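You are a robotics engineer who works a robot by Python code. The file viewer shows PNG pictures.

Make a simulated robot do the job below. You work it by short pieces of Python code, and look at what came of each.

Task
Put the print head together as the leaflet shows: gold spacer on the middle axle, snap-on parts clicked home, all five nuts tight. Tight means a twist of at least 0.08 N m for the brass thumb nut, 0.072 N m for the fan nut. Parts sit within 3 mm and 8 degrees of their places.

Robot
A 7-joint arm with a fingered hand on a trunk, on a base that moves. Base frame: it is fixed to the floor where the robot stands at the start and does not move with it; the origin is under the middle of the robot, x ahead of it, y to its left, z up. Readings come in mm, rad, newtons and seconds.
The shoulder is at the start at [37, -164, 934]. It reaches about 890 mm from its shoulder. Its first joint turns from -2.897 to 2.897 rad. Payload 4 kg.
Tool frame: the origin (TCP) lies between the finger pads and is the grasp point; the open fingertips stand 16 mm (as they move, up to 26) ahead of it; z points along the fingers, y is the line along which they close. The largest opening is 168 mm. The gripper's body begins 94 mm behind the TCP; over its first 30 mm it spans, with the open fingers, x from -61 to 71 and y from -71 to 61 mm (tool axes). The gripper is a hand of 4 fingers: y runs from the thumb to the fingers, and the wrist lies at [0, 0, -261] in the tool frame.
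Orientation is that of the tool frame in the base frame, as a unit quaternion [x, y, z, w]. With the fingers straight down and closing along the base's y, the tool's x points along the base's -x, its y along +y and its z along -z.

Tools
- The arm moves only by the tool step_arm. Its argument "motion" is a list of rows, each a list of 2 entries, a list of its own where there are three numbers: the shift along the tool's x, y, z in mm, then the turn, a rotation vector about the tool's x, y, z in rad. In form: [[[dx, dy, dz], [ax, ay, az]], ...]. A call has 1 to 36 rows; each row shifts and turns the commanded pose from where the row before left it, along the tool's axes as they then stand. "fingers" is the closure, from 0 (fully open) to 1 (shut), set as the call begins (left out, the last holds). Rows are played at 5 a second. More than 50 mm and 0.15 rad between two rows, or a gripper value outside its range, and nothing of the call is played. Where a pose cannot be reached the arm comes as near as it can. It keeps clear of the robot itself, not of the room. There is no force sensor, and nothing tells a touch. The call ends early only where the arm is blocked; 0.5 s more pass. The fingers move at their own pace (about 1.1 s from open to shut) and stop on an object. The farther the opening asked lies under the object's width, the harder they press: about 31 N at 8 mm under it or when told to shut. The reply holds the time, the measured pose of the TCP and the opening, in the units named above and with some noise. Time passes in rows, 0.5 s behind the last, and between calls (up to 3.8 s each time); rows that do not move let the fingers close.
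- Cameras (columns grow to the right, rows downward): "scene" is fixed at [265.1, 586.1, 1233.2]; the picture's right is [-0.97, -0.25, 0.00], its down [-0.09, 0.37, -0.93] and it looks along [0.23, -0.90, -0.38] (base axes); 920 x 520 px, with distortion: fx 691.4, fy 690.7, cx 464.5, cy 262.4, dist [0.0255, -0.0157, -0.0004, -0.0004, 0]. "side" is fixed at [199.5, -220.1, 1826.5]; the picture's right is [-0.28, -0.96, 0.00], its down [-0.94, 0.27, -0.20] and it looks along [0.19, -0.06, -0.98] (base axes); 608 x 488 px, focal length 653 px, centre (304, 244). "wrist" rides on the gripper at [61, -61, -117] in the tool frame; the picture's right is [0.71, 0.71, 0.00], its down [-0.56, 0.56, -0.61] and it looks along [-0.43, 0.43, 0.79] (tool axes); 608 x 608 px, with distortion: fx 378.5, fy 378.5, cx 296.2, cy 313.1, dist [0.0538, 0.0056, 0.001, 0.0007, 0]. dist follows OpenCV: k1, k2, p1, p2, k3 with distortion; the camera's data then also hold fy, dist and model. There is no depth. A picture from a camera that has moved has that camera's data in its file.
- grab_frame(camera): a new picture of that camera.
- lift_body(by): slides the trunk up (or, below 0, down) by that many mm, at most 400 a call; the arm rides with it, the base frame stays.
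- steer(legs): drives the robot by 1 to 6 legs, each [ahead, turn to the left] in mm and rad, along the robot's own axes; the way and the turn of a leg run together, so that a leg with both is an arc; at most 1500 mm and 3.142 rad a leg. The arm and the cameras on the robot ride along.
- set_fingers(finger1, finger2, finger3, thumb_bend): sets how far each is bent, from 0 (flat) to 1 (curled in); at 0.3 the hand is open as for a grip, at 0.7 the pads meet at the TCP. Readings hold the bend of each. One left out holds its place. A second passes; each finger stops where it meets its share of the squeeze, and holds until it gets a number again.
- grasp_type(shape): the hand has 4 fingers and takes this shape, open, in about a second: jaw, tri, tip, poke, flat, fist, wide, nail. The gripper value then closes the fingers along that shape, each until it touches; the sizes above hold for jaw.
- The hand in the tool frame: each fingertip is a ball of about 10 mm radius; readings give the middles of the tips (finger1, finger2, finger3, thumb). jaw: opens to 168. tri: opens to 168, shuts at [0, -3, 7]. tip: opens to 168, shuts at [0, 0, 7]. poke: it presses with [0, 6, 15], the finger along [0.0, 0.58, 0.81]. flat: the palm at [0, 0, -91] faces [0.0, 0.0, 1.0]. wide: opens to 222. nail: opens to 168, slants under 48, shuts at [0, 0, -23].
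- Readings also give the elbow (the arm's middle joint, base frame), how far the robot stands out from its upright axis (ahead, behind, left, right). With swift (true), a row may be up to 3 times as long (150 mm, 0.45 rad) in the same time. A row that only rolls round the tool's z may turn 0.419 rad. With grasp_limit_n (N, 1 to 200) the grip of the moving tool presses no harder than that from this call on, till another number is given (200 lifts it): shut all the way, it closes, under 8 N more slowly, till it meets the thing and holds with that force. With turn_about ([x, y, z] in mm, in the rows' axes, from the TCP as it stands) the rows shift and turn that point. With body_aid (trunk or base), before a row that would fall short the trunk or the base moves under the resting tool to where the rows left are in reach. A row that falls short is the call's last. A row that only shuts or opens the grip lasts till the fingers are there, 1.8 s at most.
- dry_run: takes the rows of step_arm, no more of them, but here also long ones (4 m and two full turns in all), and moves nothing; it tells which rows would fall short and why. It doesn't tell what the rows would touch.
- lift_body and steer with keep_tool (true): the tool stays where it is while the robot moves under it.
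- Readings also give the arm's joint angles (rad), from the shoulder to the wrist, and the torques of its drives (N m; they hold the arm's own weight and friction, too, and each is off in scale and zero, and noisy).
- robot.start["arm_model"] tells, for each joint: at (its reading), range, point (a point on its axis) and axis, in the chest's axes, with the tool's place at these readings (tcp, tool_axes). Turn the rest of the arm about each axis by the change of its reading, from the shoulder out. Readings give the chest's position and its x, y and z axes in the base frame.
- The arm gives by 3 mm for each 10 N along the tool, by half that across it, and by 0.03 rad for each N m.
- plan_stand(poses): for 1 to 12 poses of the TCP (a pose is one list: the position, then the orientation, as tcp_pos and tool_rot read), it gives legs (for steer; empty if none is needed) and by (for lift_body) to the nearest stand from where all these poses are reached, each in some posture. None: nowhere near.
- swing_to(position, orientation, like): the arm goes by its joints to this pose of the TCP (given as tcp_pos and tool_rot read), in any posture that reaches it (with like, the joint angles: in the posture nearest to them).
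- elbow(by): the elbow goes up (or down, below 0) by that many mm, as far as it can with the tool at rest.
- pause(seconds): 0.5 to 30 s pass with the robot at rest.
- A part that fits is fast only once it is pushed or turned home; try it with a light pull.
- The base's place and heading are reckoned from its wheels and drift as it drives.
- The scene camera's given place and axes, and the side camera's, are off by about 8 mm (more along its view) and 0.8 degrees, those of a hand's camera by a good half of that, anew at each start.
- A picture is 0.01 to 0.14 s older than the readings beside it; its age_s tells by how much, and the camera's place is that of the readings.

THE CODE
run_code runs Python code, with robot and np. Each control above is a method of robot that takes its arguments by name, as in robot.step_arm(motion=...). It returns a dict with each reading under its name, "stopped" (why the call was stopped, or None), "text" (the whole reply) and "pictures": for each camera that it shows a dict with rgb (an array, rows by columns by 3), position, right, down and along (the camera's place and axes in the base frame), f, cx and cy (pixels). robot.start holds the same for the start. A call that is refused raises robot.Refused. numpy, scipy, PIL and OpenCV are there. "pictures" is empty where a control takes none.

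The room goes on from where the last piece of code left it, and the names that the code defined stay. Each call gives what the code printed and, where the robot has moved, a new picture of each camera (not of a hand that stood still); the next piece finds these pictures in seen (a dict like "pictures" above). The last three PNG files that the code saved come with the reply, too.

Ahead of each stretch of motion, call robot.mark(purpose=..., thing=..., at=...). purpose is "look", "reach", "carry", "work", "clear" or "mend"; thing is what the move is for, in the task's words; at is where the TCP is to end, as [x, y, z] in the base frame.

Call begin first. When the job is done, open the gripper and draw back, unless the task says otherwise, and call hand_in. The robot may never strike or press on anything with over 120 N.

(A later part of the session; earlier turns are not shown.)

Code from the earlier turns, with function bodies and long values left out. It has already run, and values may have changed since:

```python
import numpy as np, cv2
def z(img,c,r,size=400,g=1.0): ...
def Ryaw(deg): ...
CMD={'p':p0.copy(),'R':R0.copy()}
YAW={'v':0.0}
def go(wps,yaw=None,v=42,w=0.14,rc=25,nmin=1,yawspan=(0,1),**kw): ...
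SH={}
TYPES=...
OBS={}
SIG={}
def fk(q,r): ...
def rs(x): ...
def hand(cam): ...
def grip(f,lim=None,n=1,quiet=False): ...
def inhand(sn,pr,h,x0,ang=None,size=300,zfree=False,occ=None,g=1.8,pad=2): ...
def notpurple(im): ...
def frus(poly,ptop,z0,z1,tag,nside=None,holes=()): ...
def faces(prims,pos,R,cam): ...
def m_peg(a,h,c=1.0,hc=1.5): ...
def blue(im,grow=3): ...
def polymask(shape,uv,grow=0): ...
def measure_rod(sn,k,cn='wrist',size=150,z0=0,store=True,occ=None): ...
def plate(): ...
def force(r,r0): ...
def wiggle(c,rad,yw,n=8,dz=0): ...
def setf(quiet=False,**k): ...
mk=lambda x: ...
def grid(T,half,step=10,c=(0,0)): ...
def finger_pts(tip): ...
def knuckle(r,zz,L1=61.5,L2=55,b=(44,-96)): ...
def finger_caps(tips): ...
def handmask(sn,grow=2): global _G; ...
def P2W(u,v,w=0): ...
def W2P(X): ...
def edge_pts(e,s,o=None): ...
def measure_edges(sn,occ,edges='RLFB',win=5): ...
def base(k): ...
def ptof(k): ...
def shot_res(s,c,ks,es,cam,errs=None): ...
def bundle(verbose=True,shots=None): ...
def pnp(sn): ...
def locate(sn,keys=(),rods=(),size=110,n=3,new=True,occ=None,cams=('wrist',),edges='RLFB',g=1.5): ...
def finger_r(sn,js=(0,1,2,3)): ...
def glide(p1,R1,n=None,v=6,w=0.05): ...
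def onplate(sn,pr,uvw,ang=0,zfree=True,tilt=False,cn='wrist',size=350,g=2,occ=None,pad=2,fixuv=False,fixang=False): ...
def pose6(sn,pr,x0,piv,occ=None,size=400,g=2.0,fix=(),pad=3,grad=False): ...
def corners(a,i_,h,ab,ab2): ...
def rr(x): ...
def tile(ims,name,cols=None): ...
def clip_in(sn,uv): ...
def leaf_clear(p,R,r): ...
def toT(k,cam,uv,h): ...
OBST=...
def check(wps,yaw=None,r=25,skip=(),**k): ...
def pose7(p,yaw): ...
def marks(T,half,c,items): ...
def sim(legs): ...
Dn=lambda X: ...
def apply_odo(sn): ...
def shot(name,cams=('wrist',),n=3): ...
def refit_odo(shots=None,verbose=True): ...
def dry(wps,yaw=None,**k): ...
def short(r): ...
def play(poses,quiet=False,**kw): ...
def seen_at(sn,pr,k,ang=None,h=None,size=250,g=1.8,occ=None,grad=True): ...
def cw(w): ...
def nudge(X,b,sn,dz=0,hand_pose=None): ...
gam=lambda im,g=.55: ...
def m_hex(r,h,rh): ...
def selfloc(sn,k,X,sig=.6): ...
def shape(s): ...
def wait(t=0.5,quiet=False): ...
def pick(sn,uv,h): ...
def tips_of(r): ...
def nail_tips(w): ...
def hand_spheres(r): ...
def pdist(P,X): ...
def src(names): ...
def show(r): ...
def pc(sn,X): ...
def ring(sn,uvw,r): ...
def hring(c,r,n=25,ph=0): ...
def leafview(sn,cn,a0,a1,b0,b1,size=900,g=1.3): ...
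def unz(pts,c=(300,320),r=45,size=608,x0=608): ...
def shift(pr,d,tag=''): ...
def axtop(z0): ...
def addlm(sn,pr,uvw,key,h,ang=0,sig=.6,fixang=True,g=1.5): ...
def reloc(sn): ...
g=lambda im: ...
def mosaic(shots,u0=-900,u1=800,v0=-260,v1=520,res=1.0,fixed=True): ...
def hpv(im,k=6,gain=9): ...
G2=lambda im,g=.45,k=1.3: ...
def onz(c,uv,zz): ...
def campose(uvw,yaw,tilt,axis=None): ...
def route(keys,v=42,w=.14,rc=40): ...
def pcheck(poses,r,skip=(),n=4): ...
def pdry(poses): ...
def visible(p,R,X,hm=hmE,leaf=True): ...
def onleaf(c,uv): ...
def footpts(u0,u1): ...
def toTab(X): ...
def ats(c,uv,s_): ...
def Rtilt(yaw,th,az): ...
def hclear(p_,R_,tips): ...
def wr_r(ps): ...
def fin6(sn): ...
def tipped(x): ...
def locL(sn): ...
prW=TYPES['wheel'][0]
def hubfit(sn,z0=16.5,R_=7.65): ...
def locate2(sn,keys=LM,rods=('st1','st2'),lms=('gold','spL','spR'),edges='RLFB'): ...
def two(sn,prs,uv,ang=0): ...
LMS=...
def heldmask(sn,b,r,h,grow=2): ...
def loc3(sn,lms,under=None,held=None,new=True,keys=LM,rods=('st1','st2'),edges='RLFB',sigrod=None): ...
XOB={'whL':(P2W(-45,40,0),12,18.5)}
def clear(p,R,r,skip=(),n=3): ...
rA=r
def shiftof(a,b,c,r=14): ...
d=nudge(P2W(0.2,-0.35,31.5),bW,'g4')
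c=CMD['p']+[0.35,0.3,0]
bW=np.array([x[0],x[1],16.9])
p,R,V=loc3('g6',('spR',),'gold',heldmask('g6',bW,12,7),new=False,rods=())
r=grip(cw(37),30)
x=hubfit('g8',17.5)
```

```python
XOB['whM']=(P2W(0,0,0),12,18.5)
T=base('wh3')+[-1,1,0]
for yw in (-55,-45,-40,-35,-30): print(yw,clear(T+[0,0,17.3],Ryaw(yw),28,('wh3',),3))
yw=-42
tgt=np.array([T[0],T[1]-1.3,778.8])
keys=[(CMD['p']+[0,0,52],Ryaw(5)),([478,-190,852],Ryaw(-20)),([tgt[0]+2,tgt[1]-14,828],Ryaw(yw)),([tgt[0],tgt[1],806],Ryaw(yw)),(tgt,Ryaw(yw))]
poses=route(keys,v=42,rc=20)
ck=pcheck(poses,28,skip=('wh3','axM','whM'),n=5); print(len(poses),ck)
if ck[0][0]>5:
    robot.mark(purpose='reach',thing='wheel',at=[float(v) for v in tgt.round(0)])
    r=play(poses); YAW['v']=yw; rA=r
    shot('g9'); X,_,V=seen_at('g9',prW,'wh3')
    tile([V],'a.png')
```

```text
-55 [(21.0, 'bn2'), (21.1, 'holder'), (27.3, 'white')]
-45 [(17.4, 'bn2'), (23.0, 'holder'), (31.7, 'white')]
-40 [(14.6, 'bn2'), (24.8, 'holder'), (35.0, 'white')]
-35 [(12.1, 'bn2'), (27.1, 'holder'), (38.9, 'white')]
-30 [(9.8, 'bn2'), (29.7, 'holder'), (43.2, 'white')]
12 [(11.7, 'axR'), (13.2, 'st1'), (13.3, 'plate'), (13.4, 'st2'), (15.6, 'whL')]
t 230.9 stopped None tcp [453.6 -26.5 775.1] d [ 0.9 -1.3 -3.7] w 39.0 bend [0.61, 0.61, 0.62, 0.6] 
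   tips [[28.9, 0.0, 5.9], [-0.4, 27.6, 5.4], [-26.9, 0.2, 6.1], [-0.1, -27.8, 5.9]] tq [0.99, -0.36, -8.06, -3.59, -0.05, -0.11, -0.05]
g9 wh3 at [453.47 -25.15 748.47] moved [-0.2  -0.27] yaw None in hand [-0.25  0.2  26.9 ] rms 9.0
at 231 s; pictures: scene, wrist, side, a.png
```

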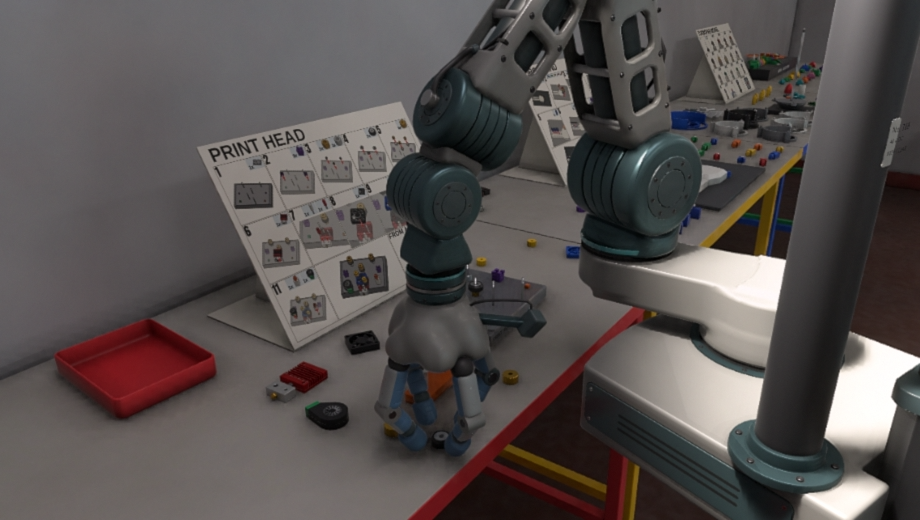

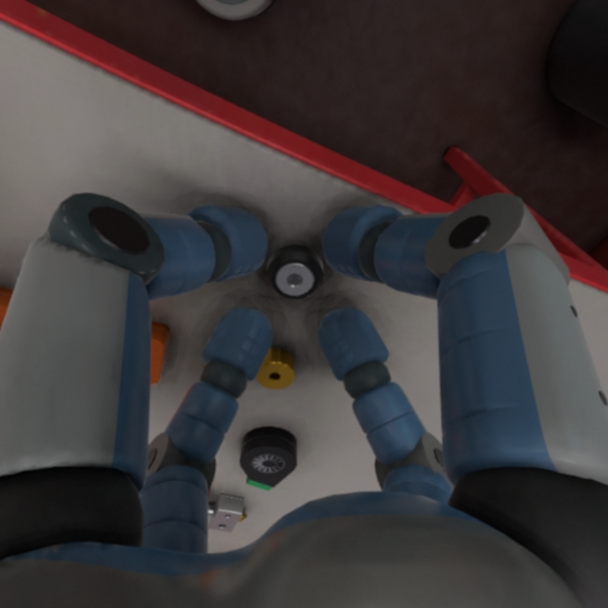

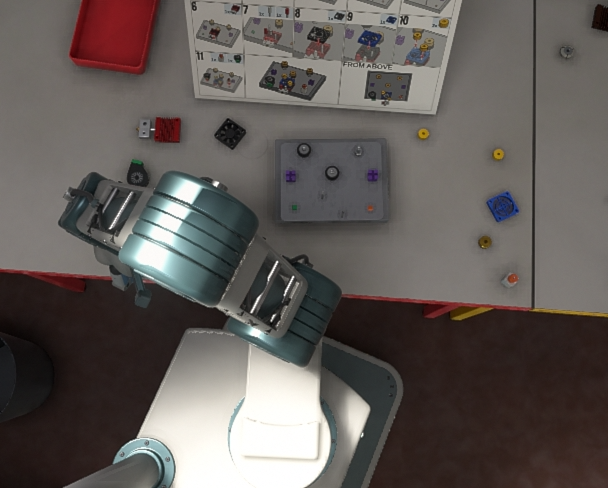

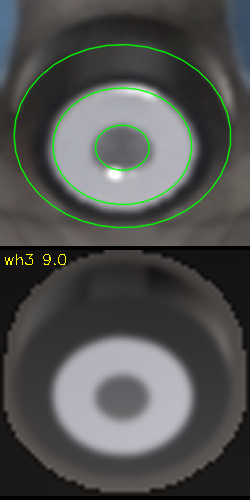

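```python
c=CMD['p'].copy(); c[2]=765.0
r=go([c],v=7,nmin=3); F=force(r,rA); print('F',F)
shot('g10'); hubfit('g10',17.3)
if F[2]>5:
    c=c+[0,0,3.5]
    r=play([(c,Ryaw(yw))]*2,fingers=1.0,grasp_limit_n=4)
    robot.mark(purpose='carry',thing='wheel',at=[520,-406,801])
    r=go([c+[0,0,20]],v=5,nmin=4)
    shot('g11'); hubfit('g11',17.5)
    for nm,c in (('a',(278,275)),('b',(314,275)),('c',(277,306)),('d',(316,306))): print(nm,shiftof('f7','g11',c).round(2))
    tile([z(SH[s]['wrist'],(297,290),60,400,1.3) for s in ('g10','g11','g4')],'a.png')
```

```text
t 231.9 stopped None tcp [453.8 -27.  766.9] d [ 1.1 -1.8  1.9] w 39.3 bend [0.62, 0.62, 0.62, 0.61] 
   tips [[27.4, 0.2, 5.8], [-0.5, 26.1, 6.5], [-25.9, -0.7, 5.8], [-0.2, -27.6, 5.1]] tq [0.11, -0.01, -5.29, -2.11, -0.08, 0.15, 0.01]
F [ 0.07 -0.88 11.04]
g10 hub px [292.78 291.79] xy,r [-0.79 -0.54  7.94] mad 0.07
t 232.8 stopped None tcp [453.7 -27.  766.6] d [ 1.  -1.8 -1.9] w 32.5 bend [0.65, 0.66, 0.65, 0.62] 
   tips [[21.3, -0.1, 4.5], [-0.4, 19.7, 5.1], [-20.8, 0.3, 5.3], [0.3, -22.8, 4.9]] tq [0.61, 0.05, -7.87, -3.67, 0.04, -0.11, -0.01]
t 234.4 stopped None tcp [454.2 -26.3 785.3] d [ 1.5 -1.1 -3.2] w 29.7 bend [0.65, 0.66, 0.66, 0.63] 
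   tips [[20.5, -0.6, 4.7], [-0.5, 19.1, 5.0], [-20.8, 0.3, 5.3], [0.4, -21.1, 4.8]] tq [0.68, 0.03, -7.93, -4.38, 0.02, 0.05, -0.04]
g11 hub px [293.8  291.64] xy,r [-0.49 -0.2   7.93] mad 0.08
a [-6.64 -2.66]
b [ 2.41 -0.59]
c [-1.98  0.97]
d [-1.74  0.34]
at 234 s; pictures: scene, wrist, side, a.png
```

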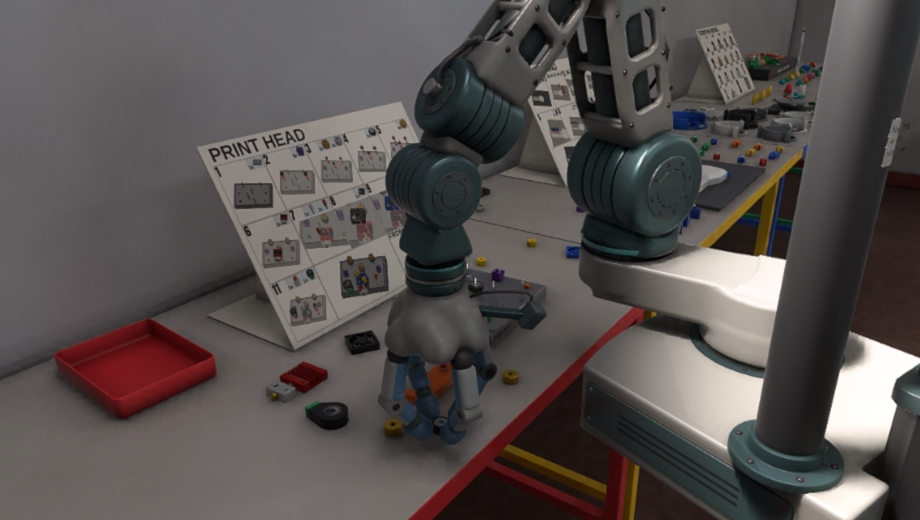

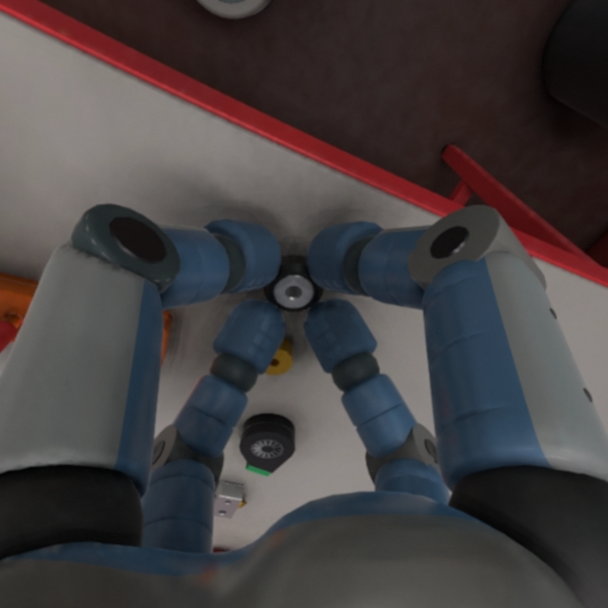

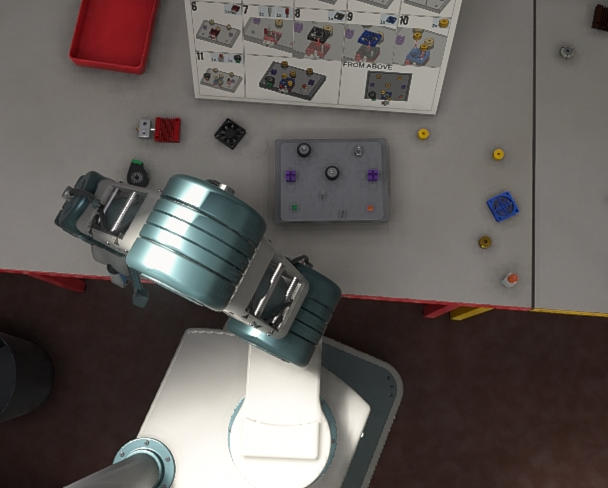

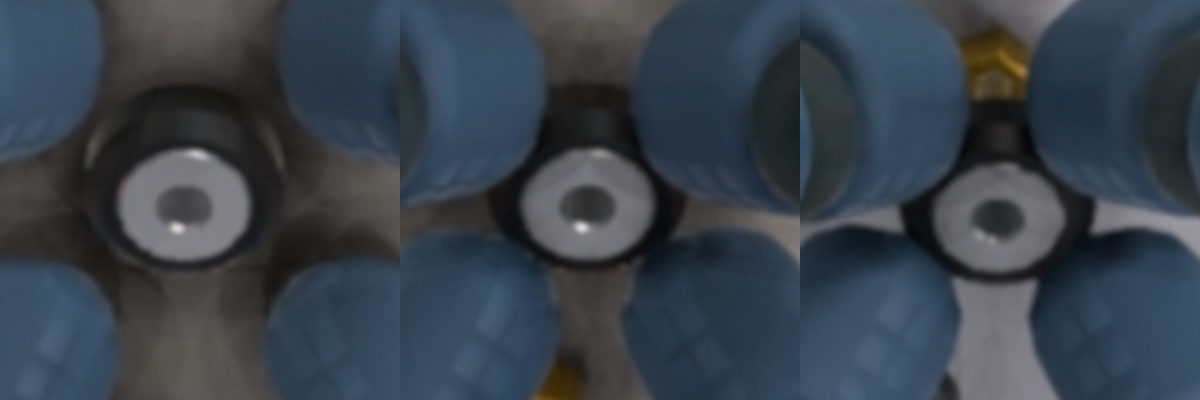

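```python
OBST.pop('wh3',None)
x=hubfit('g11',17.8); bW=np.array([x[0],x[1],17.8])
yw=-35; Tm=P2W(45.25,39.65,33); tgt=Tm-Ryaw(yw)@bW-np.array([-0.3,0.3,-2.2])
keys=[(CMD['p']+[4,-10,35],Ryaw(-42)),([490,-190,850],Ryaw(-39)),(tgt+[-3,14,24],Ryaw(yw)),(tgt+[0,0,12],Ryaw(yw)),(tgt,Ryaw(yw))]
poses=route(keys,v=33,rc=20); print(tgt,len(poses),pcheck(poses,20,skip=('axR',),n=5))
r=play(poses); YAW['v']=yw; rA=r
shot('g12'); x=hubfit('g12',17.8); bW=np.array([x[0],x[1],17.8])
LMS['whM']=([dict(q,z0=q['z0']+8.5,z1=q['z1']+8.5) for q in prW]+axtop(18.5),(0.2,-0.35,0),'axM@12',12,0)
LMS['whL']=([dict(q,z0=q['z0']+8.5,z1=q['z1']+8.5) for q in prW]+axtop(18.5),(-44.75,40.45,0),'axL@12',12,0)
p,R,V=loc3('g12',('whM','whL'),'spR',heldmask('g12',bW,12,7),new=False,rods=())
print('nudge',nudge(P2W(45.25,39.65,31.5),bW,'g12'))
tile([z(SH['g12']['wrist'],(297,280),60,500,1.5)]+V,'a.png')
```

```text
g11 hub px [293.8  291.64] xy,r [-0.64 -0.05  7.95] mad 0.08
[ 519.8  -404.97  826.  ] 15 [(23.9, 'axM'), (24.0, 'purpR'), (24.9, 'st1'), (26.2, 'whM'), (29.1, 'axL')]
t 238.0 stopped None tcp [ 518.1 -406.9  826. ] d [-1.7 -1.9 -0. ] w 28.9 bend [0.65, 0.66, 0.66, 0.63] 
   tips [[20.5, -0.6, 4.7], [-0.5, 19.1, 5.0], [-20.8, 0.3, 5.3], [0.4, -21.1, 4.8]] tq [0.44, -0.4, -10.24, -4.83, 0.19, -0.11, 0.03]
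g12 hub px [293.78 291.64] xy,r [-0.62 -0.15  7.97] mad 0.08
g12 hand [ 518.24 -403.68  823.72] off [-1.56  1.29 -2.28] tilt [-6. -6.] {'axR@12': [-0.3, -1.8]}
nudge [ 1.44 -0.82 -1.42]
at 238 s; pictures: scene, wrist, side, a.png
```

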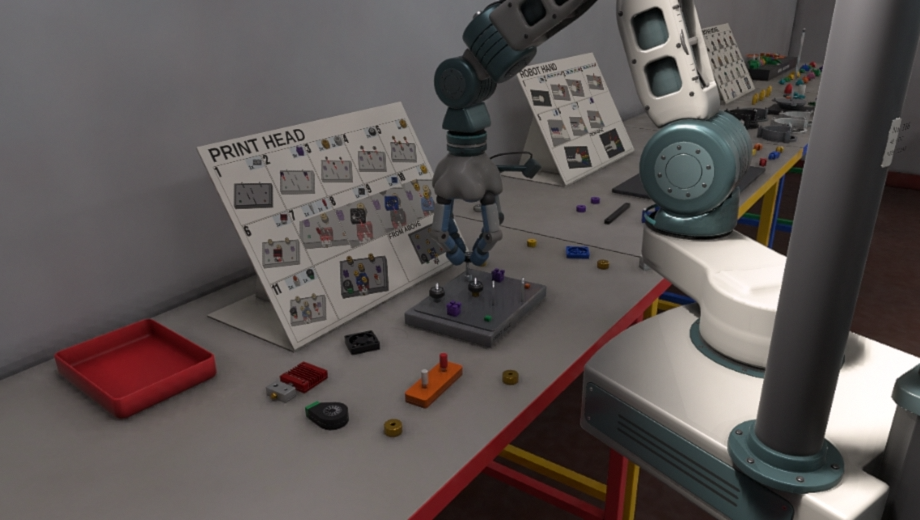

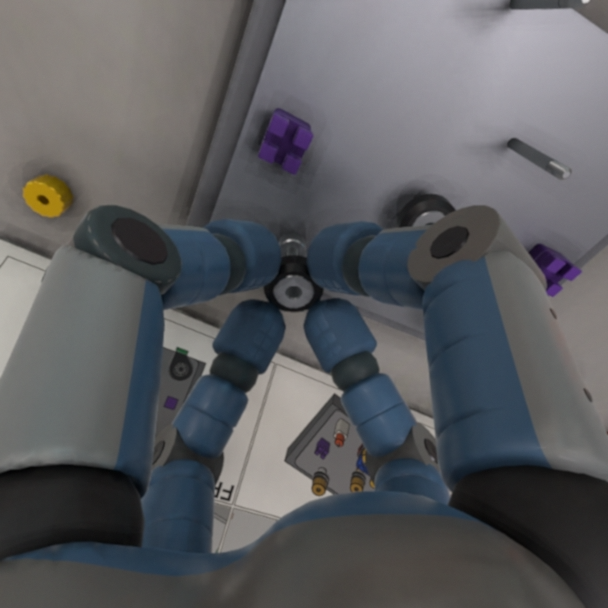

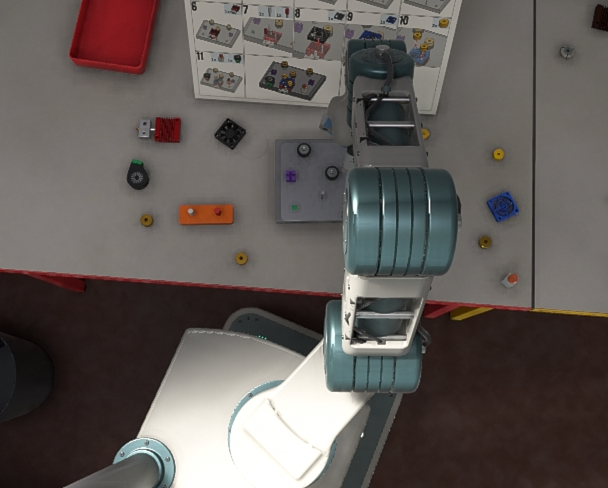

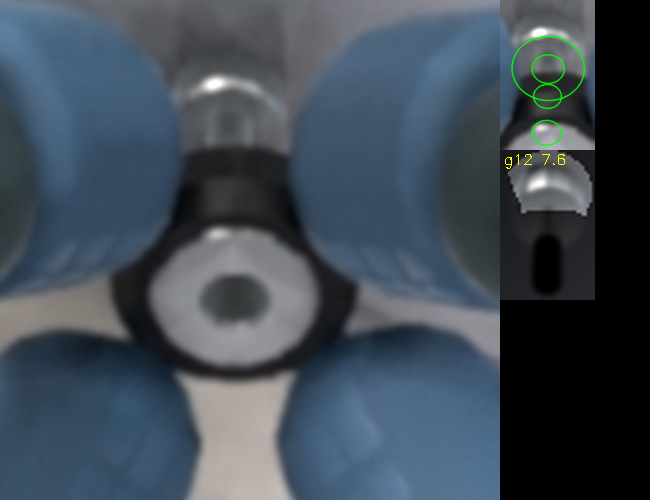

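```python
prC=TYPES['clip'][0]; VV=[]
loc3('g7',(),None,None,new=False,rods=()); loc3('g8',('whM','whL'),None,None,new=False,rods=())
Y=[]
for s in ('g4','g5','g6','g7','g8'):
    y,v=onplate(s,prC,(68,-3,0),ang=0,zfree=False,size=150,g=1.5); Y.append(y); VV.append(v)
y,v=onplate('g12',prC,(68,-3,0),ang=0,zfree=False,size=150,g=1.5); VV.append(v)
print(W2P(ptof('purpR')),W2P(ptof('purpL')))
tile(VV,'a.png')
```

```text
g7 hand [ 493.02 -352.74  799.68] off [-1.38  0.63 -2.11] tilt [ -6. -10.] {'orange': [-0.0, 0.1]}
g8 hand [ 493.1  -352.81  799.7 ] off [-1.3   0.56 -2.09] tilt [-6. -9.] {'orange': [-0.0, 0.1], 'axM@12': [0.1, -0.0], 'axL@12': [-2.1, -2.0]}
g4 wrist uvw [67.8  -3.14  0.  ] yaw/tilt [-0.43  0.    0.  ] sd [0.03 0.03 0.25] rms 4.6
g5 wrist uvw [67.85 -3.32  0.  ] yaw/tilt [-0.44  0.    0.  ] sd [0.02 0.03 0.24] rms 4.4
g6 wrist uvw [67.82 -3.27  0.  ] yaw/tilt [-0.17  0.    0.  ] sd [0.02 0.03 0.22] rms 4.5
g7 wrist uvw [67.78 -3.39  0.  ] yaw/tilt [-0.19  0.    0.  ] sd [0.02 0.03 0.21] rms 4.8
g8 wrist uvw [67.8  -3.36  0.  ] yaw/tilt [-0.5  0.   0. ] sd [0.02 0.02 0.2 ] rms 4.9
g12 wrist uvw [67.9  -3.09  0.  ] yaw/tilt [-0.33  0.    0.  ] sd [0.04 0.05 0.32] rms 6.2
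[67.98 -3.01  6.66] [-68.    -3.02   6.66]
at 238 s; pictures: a.png
```

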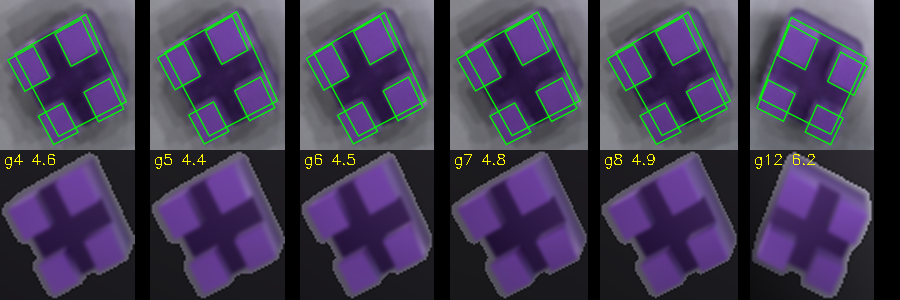

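```python
LMS['clR']=(prC,(67.8,-3.28,0),'purpR',6.66,0); LMS['clL']=(prC,(-68.0,-3.1,0),'purpL',6.66,0)
p,R,V=loc3('g12',('clR',),'spR',heldmask('g12',bW,12,7),new=False,rods=())
d=nudge(P2W(45.25,39.65,31.2),bW,'g12'); print('nudge',d)
r=go([CMD['p']+[d[0]*.65,d[1]*.65,d[2]]],v=3,nmin=2)
shot('g13'); x=hubfit('g13',17.8); bW=np.array([x[0],x[1],17.8])
p,R,V=loc3('g13',('clR',),'spR',heldmask('g13',bW,12,7),new=False,rods=())
print('nudge',nudge(P2W(45.25,39.65,30.3),bW,'g13'),'F',force(r,rA))
tile([z(SH['g13']['wrist'],(297,280),50,500,1.5)]+V,'a.png')
```

```text
g12 hand [ 518.22 -403.67  823.7 ] off [-1.57  1.3  -2.3 ] tilt [-6. -6.] {'purpR': [0.4, -0.2], 'axR@12': [-0.4, -1.8]}
nudge [ 1.46 -0.82 -1.7 ]
t 238.8 stopped None tcp [ 519.6 -406.4  824.9] d [-1.1 -0.9  0.6] w 28.4 bend [0.66, 0.66, 0.66, 0.63] 
   tips [[20.5, -0.6, 4.7], [-0.5, 19.1, 5.0], [-20.8, 0.3, 5.3], [0.4, -21.1, 4.8]] tq [0.36, 0.1, -9.82, -5.22, 0.02, -0.05, -0.02]
g13 hub px [293.76 291.43] xy,r [-0.56 -0.14  7.9 ] mad 0.08
g13 hand [ 519.75 -404.25  822.9 ] off [-1.    1.25 -1.4 ] tilt [-6. -8.] {'purpR': [0.3, -0.4], 'axR@12': [0.3, 1.6]}
nudge [-0.02 -0.25 -1.8 ] F [-0.9   0.67  1.36]
at 239 s; pictures: scene, wrist, side, a.png
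```

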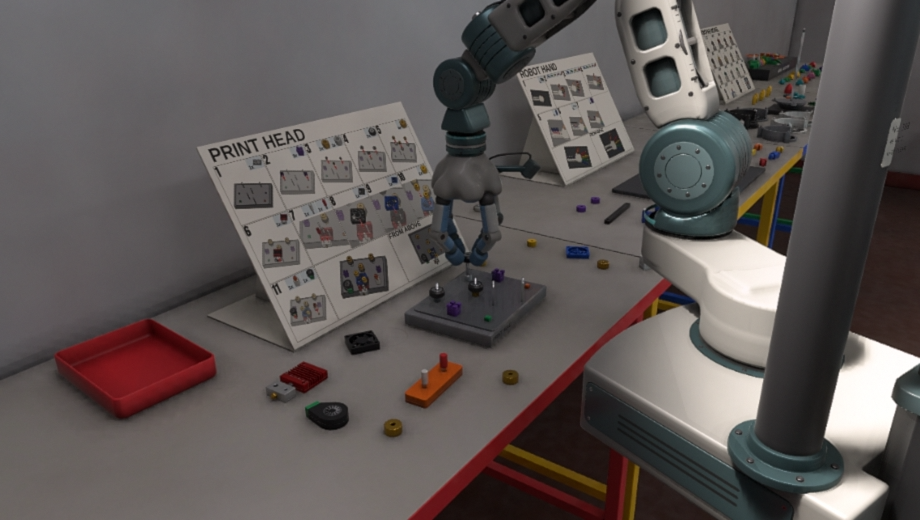

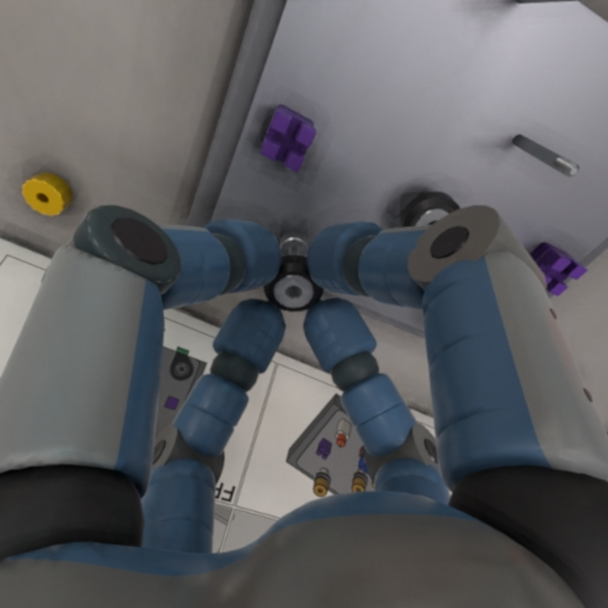

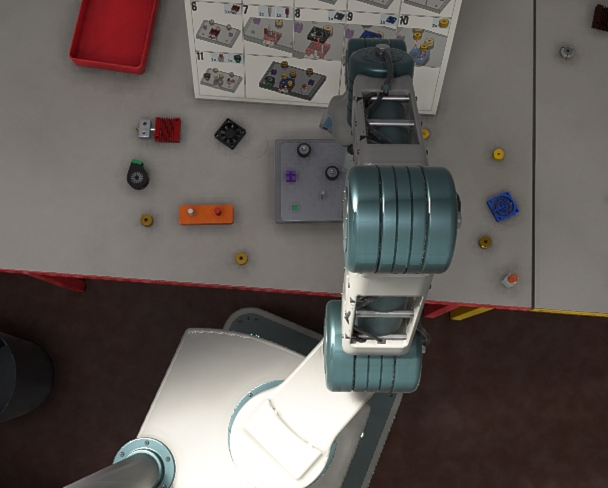

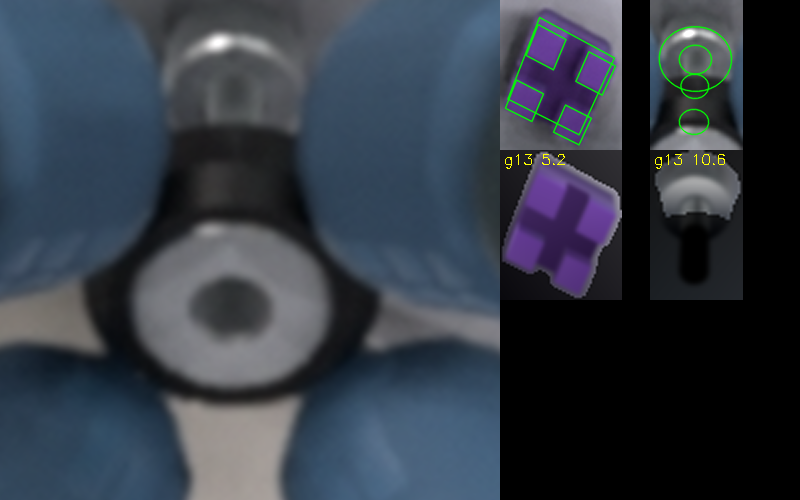

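```python
c=CMD['p']+[-0.1,-0.15,0]; Rr=Ryaw(yw)
r=play([(c+[0,0,-1],Rr),(c+[0,0,-2.5],Rr),(c+[0,0,-4],Rr),(c+[0,0,-5],Rr)])
shot('g14'); x=hubfit('g14',17.8); bW=np.array([x[0],x[1],17.8])
p,R,V=loc3('g14',('clR',),'spR',heldmask('g14',bW,12,7),new=False,rods=())
print('base',W2P(p+R@bW),'F',force(r,rA))
tile([z(SH['g14']['wrist'],(297,280),50,500,1.5)]+V,'a.png')
```

```text
t 239.8 stopped None tcp [ 518.2 -407.   820.1] d [-2.4 -1.3  0.8] w 28.8 bend [0.65, 0.66, 0.66, 0.63] 
   tips [[20.5, -0.6, 4.7], [-0.5, 19.1, 5.0], [-18.7, -0.6, 5.4], [0.4, -21.1, 4.8]] tq [0.68, -0.25, -9.22, -4.3, 0.0, -0.22, -0.03]
g14 hub px [293.69 292.79] xy,r [-1.2   0.47  7.95] mad 0.06
g14 hand [ 518.8  -404.13  819.16] off [-1.84  1.53 -0.14] tilt [-5. -9.] {'purpR': [0.3, -0.3], 'axR@12': [0.3, 1.4]}
base [44.79 39.49 28.35] F [-0.27  0.45  3.23]
at 240 s; pictures: scene, wrist, side, a.png
```

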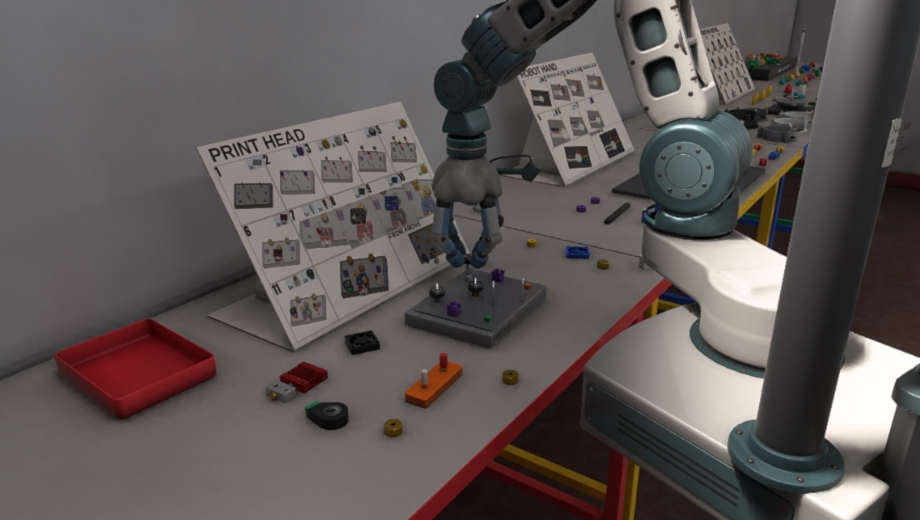

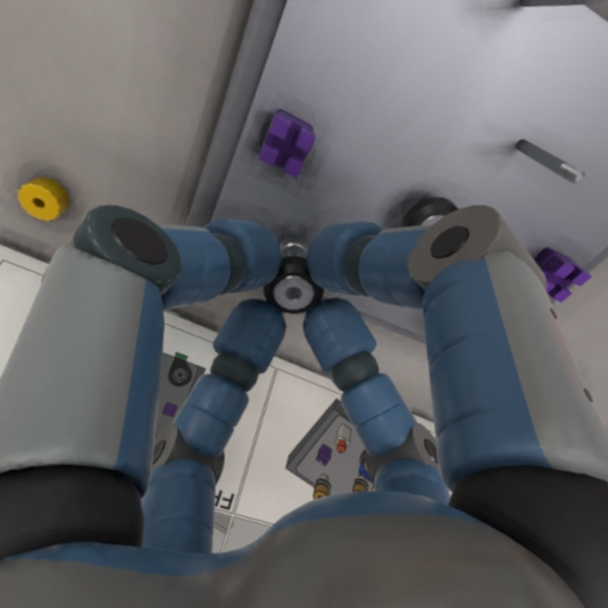

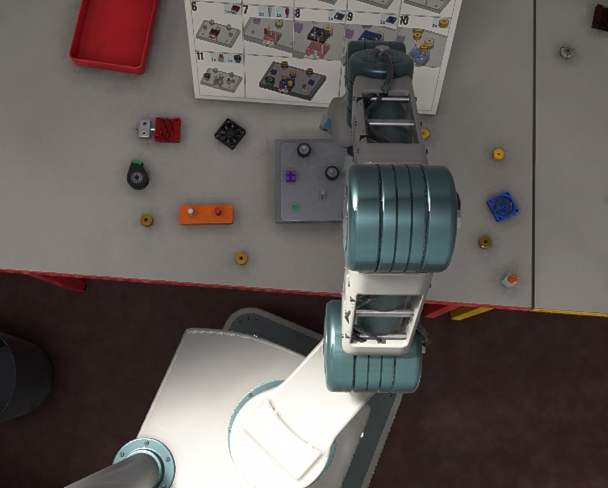

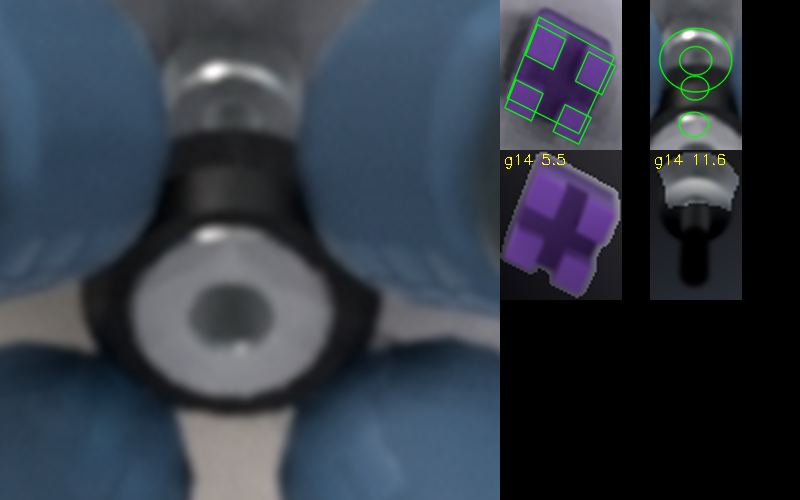

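```python
x=hubfit('g14',16.5); bW=np.array([x[0],x[1],16.5]); d=nudge(P2W(45.25,39.65,30.3),bW,'g14'); print(d)
c=CMD['p'].copy()
r=play([(c+[0.4*d[0],0.4*d[1],0.8],Rr),(c+[d[0],d[1],0.8],Rr),(c+[d[0],d[1],0.0],Rr),(c+[d[0],d[1],-0.8],Rr)])
shot('g15'); x=hubfit('g15',17.0); bW=np.array([x[0],x[1],17.0])
p,R,V=loc3('g15',('clR',),'spR',heldmask('g15',bW,12,7),new=False,rods=())
print('base',W2P(p+R@bW),'F',force(r,rA))
tile([z(SH['g15']['wrist'],(297,280),50,500,1.5)]+V,'a.png')
```

```text
g14 hub px [293.69 292.79] xy,r [-0.54 -0.18  7.86] mad 0.06
[ 0.94 -0.35  0.64]
t 240.9 stopped None tcp [ 520.2 -406.7  818.2] d [-1.4 -0.7 -0.3] w 28.0 bend [0.65, 0.66, 0.66, 0.63] 
   tips [[20.5, -0.6, 4.7], [-0.5, 19.1, 5.0], [-18.7, -0.6, 5.4], [0.4, -21.1, 4.8]] tq [1.31, 0.48, -9.91, -4.73, 0.21, -0.07, -0.01]
g15 hub px [293.84 292.49] xy,r [-0.66  0.04  7.95] mad 0.06
g15 hand [ 520.22 -404.75  816.18] off [-1.36  1.25 -2.32] tilt [-7. -8.] {'purpR': [0.3, 0.3], 'axR@12': [-0.0, -1.6]}
base [45.21 40.34 26.18] F [0.47 1.76 0.9 ]
at 241 s; pictures: scene, wrist, side, a.png
```

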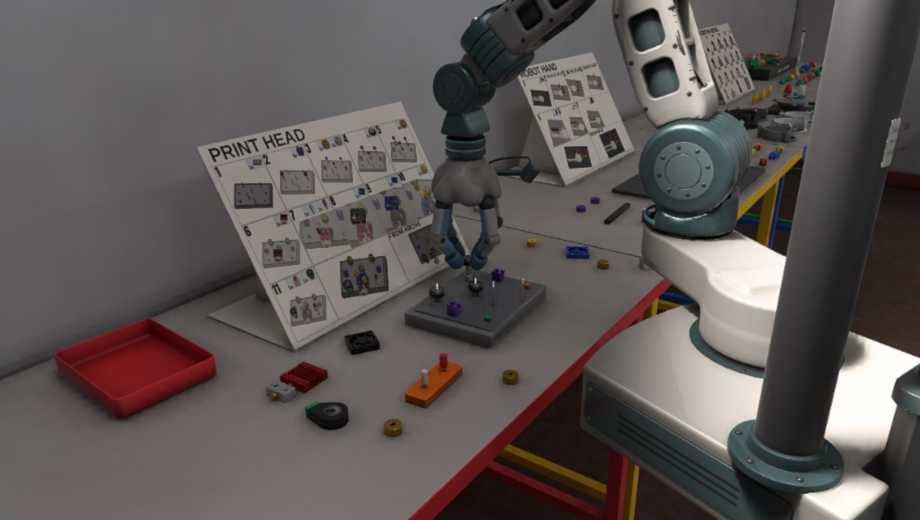

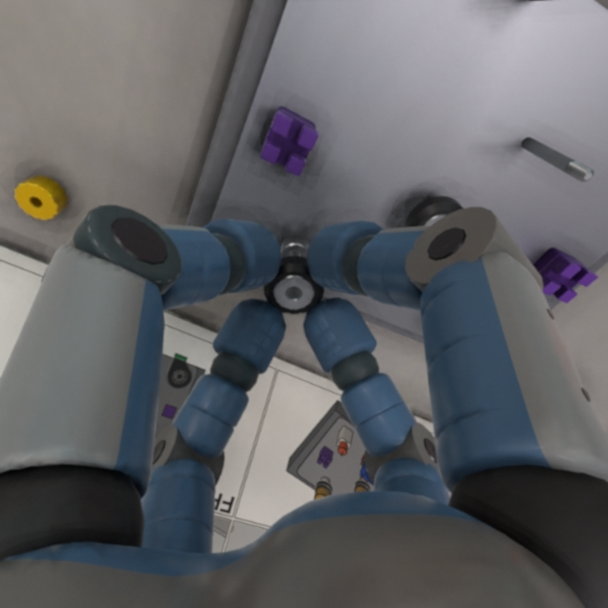

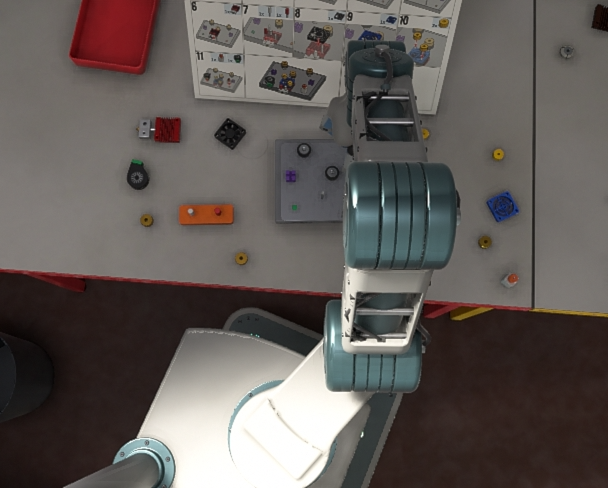

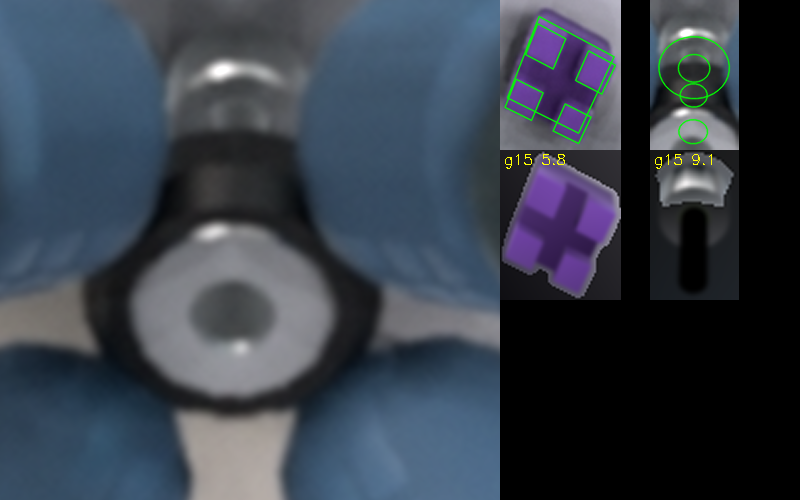

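```python
r=go([CMD['p']+[-0.4,0.1,-16.5]],v=5,nmin=4); print('F',force(r,rA))
shot('g16'); x=hubfit('g16',17)
robot.mark(purpose='clear',thing='wheel',at=[520,-405,850])
r=grip(cw(37),30); shot('g17'); x=hubfit('g17',17.5)
tile([z(SH['g16']['wrist'],(297,285),60,450,1.5),z(SH['g17']['wrist'],(297,285),60,450,1.5)],'a.png')
print(TYPES['bnut'][0][0]['poly'].shape,[ (q['z0'],q['z1'],np.linalg.norm(q['poly'],axis=1).max().round(1)) for q in TYPES['bnut'][0]])
```

```text
t 242.3 stopped None tcp [ 519.3 -406.1  801.4] d [-1.9 -0.2 -0.6] w 28.0 bend [0.66, 0.66, 0.66, 0.63] 
   tips [[20.5, -0.6, 4.7], [-0.5, 19.1, 5.0], [-20.4, 0.4, 5.5], [0.4, -21.1, 4.8]] tq [1.08, 0.14, -9.61, -3.58, 0.21, 0.38, 0.02]
F [2.42 0.2  0.65]
g16 hub px [292.87 293.84] xy,r [-1.3   0.04  8.06] mad 0.10
t 243.6 stopped None tcp [ 519.5 -406.5  801.9] d [-1.7 -0.6 -0.1] w 36.8 bend [0.62, 0.62, 0.62, 0.61] 
   tips [[26.8, -0.2, 6.0], [0.1, 26.6, 6.3], [-27.7, -0.2, 6.5], [0.1, -26.9, 5.4]] tq [0.56, -0.05, -10.28, -4.83, 0.08, -0.05, 0.0]
g17 hub px [293.78 293.35] xy,r [-0.96  0.3   8.  ] mad 0.13
(36, 2) [(0, 10, np.float64(10.0))]
at 244 s; pictures: scene, wrist, side, a.png
```

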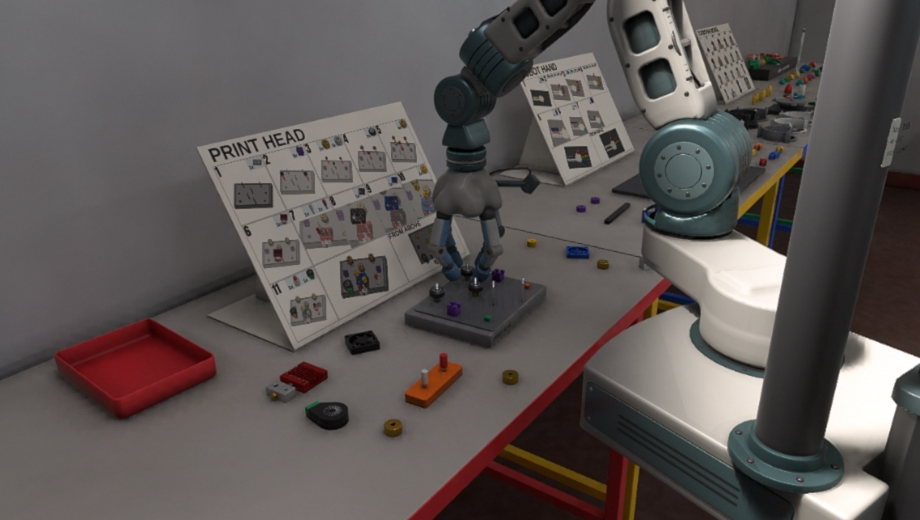

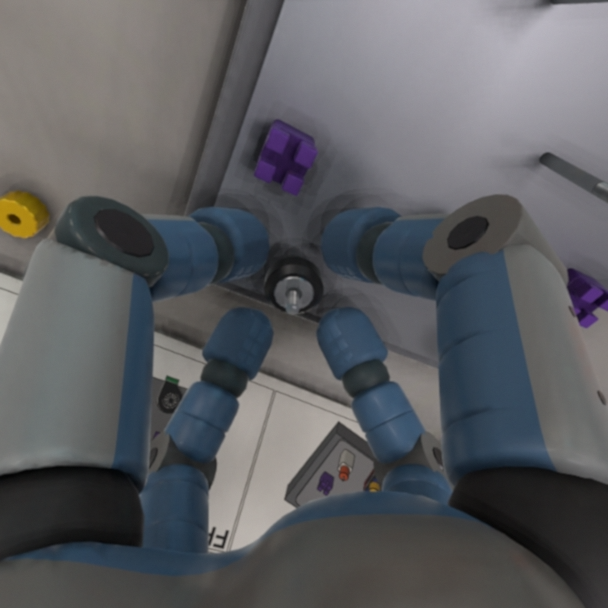

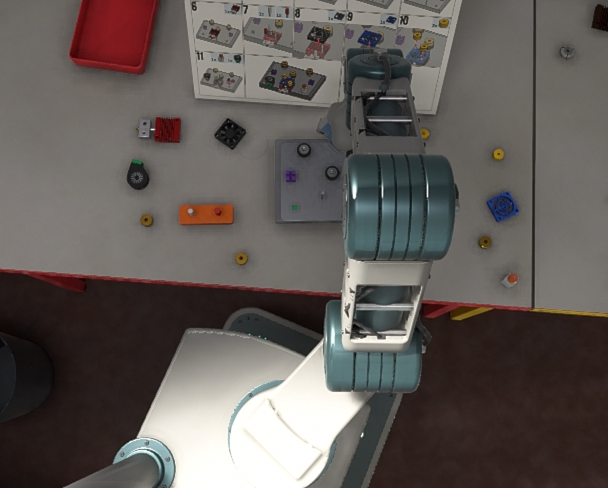

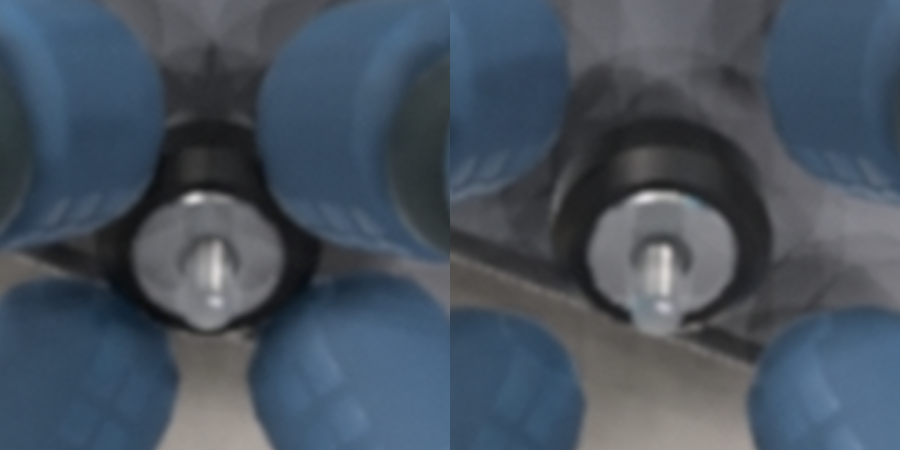

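```python
XOB['whR']=(P2W(45,40,0),12,18.5)
LMS['whR']=([dict(q,z0=q['z0']+8.5,z1=q['z1']+8.5) for q in prW]+axtop(18.5),(45.25,39.65,0),'axR@12',12,0)
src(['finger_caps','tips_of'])
print([(A.round(1).tolist(),B.round(1).tolist(),rad) for A,B,rad in finger_caps(tips_of(19))][:3])
for yw_ in range(-45,31,10): print(yw_,clear(base('bn3')+[0,0,17.3],Ryaw(yw_),25,('bn3',),3))
for ax,uv in (('axR',(45,40)),('axL',(-45,40)),('axM',(0,0))):
    for wt in (47,35,33):
        for rr in (18,24):
            res=[clear(P2W(*uv,wt),Ryaw(y),rr,(ax,'wh'+ax[2]),1)[0] for y in range(-270,90,10)]
            print(ax,wt,rr,min(res), [y for y,q in zip(range(-270,90,10),res) if q[0]<2][:12])
```

```text
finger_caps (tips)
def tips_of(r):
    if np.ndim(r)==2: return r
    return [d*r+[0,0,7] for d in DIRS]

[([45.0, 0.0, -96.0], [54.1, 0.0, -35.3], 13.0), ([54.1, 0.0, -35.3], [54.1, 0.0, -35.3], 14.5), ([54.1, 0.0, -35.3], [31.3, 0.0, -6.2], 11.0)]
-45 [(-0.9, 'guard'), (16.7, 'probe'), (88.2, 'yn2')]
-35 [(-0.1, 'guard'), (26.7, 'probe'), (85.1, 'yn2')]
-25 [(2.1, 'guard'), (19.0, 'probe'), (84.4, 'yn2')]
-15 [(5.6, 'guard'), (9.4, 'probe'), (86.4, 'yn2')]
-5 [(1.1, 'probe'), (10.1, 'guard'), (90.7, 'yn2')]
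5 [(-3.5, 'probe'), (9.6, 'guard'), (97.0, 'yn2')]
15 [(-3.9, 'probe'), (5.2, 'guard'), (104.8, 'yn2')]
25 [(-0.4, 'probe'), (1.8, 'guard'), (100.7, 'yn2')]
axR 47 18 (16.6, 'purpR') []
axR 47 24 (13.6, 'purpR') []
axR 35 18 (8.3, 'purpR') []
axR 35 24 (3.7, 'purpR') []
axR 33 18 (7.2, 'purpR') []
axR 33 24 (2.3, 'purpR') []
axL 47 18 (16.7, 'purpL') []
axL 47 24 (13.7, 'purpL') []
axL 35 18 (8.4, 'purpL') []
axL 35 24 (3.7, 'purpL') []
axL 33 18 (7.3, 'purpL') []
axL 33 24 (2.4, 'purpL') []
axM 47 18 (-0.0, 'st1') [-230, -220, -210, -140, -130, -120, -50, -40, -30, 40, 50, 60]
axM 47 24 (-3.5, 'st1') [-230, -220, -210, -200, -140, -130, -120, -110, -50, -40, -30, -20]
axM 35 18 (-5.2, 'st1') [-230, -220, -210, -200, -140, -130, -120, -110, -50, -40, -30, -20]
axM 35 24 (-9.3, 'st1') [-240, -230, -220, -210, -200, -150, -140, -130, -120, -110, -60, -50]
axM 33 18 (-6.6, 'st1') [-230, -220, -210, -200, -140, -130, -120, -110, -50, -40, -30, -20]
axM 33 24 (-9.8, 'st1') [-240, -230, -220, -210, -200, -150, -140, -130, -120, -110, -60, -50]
at 244 s; pictures: none, as the robot has not moved
```

```python
prB=TYPES['bnut'][0]
T=base('bn3'); yw=-16
tgt=np.array([T[0]+1.0,T[1]-0.5,781.0])
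keys=[(CMD['p']+[0,0,48],Ryaw(-35)),([420,-490,850],Ryaw(-25)),([tgt[0]+8,tgt[1]+8,838],Ryaw(yw)),([tgt[0],tgt[1],815],Ryaw(yw)),(tgt,Ryaw(yw))]
poses=route(keys,v=40,rc=18)
ck=pcheck(poses,26,skip=('bn3','axR','whR'),n=5); print(len(poses),ck)
if ck[0][0]>5:
    robot.mark(purpose='reach',thing='brass thumb nut',at=[float(v) for v in tgt.round(0)])
    r=play(poses,fingers=cw(32)); YAW['v']=yw; rA=r
    shot('h1'); X,_,V=seen_at('h1',prB,'bn3')
    tile([z(SH['h1']['wrist'],(297,280),50,500,1.3),V],'a.png')
```

```text
11 [(11.1, 'guard'), (13.0, 'purpR'), (13.1, 'plate'), (13.9, 'whM'), (16.4, 'probe')]
t 246.4 stopped None tcp [ 314.8 -566.1  782.4] d [-2.6  0.1  1.4] w 32.0 bend [0.63, 0.63, 0.63, 0.62] 
   tips [[25.5, -0.6, 6.1], [-0.1, 26.0, 7.1], [-24.9, 0.4, 6.8], [0.2, -25.2, 6.9]] tq [0.49, -0.48, -9.99, -4.11, 0.18, -0.17, 0.03]
h1 bn3 at [ 318.19 -566.04  748.47] moved [ 1.84 -0.35] yaw None in hand [-2.45  0.23 32.65] rms 9.5
at 246 s; pictures: scene, wrist, side, a.png
```

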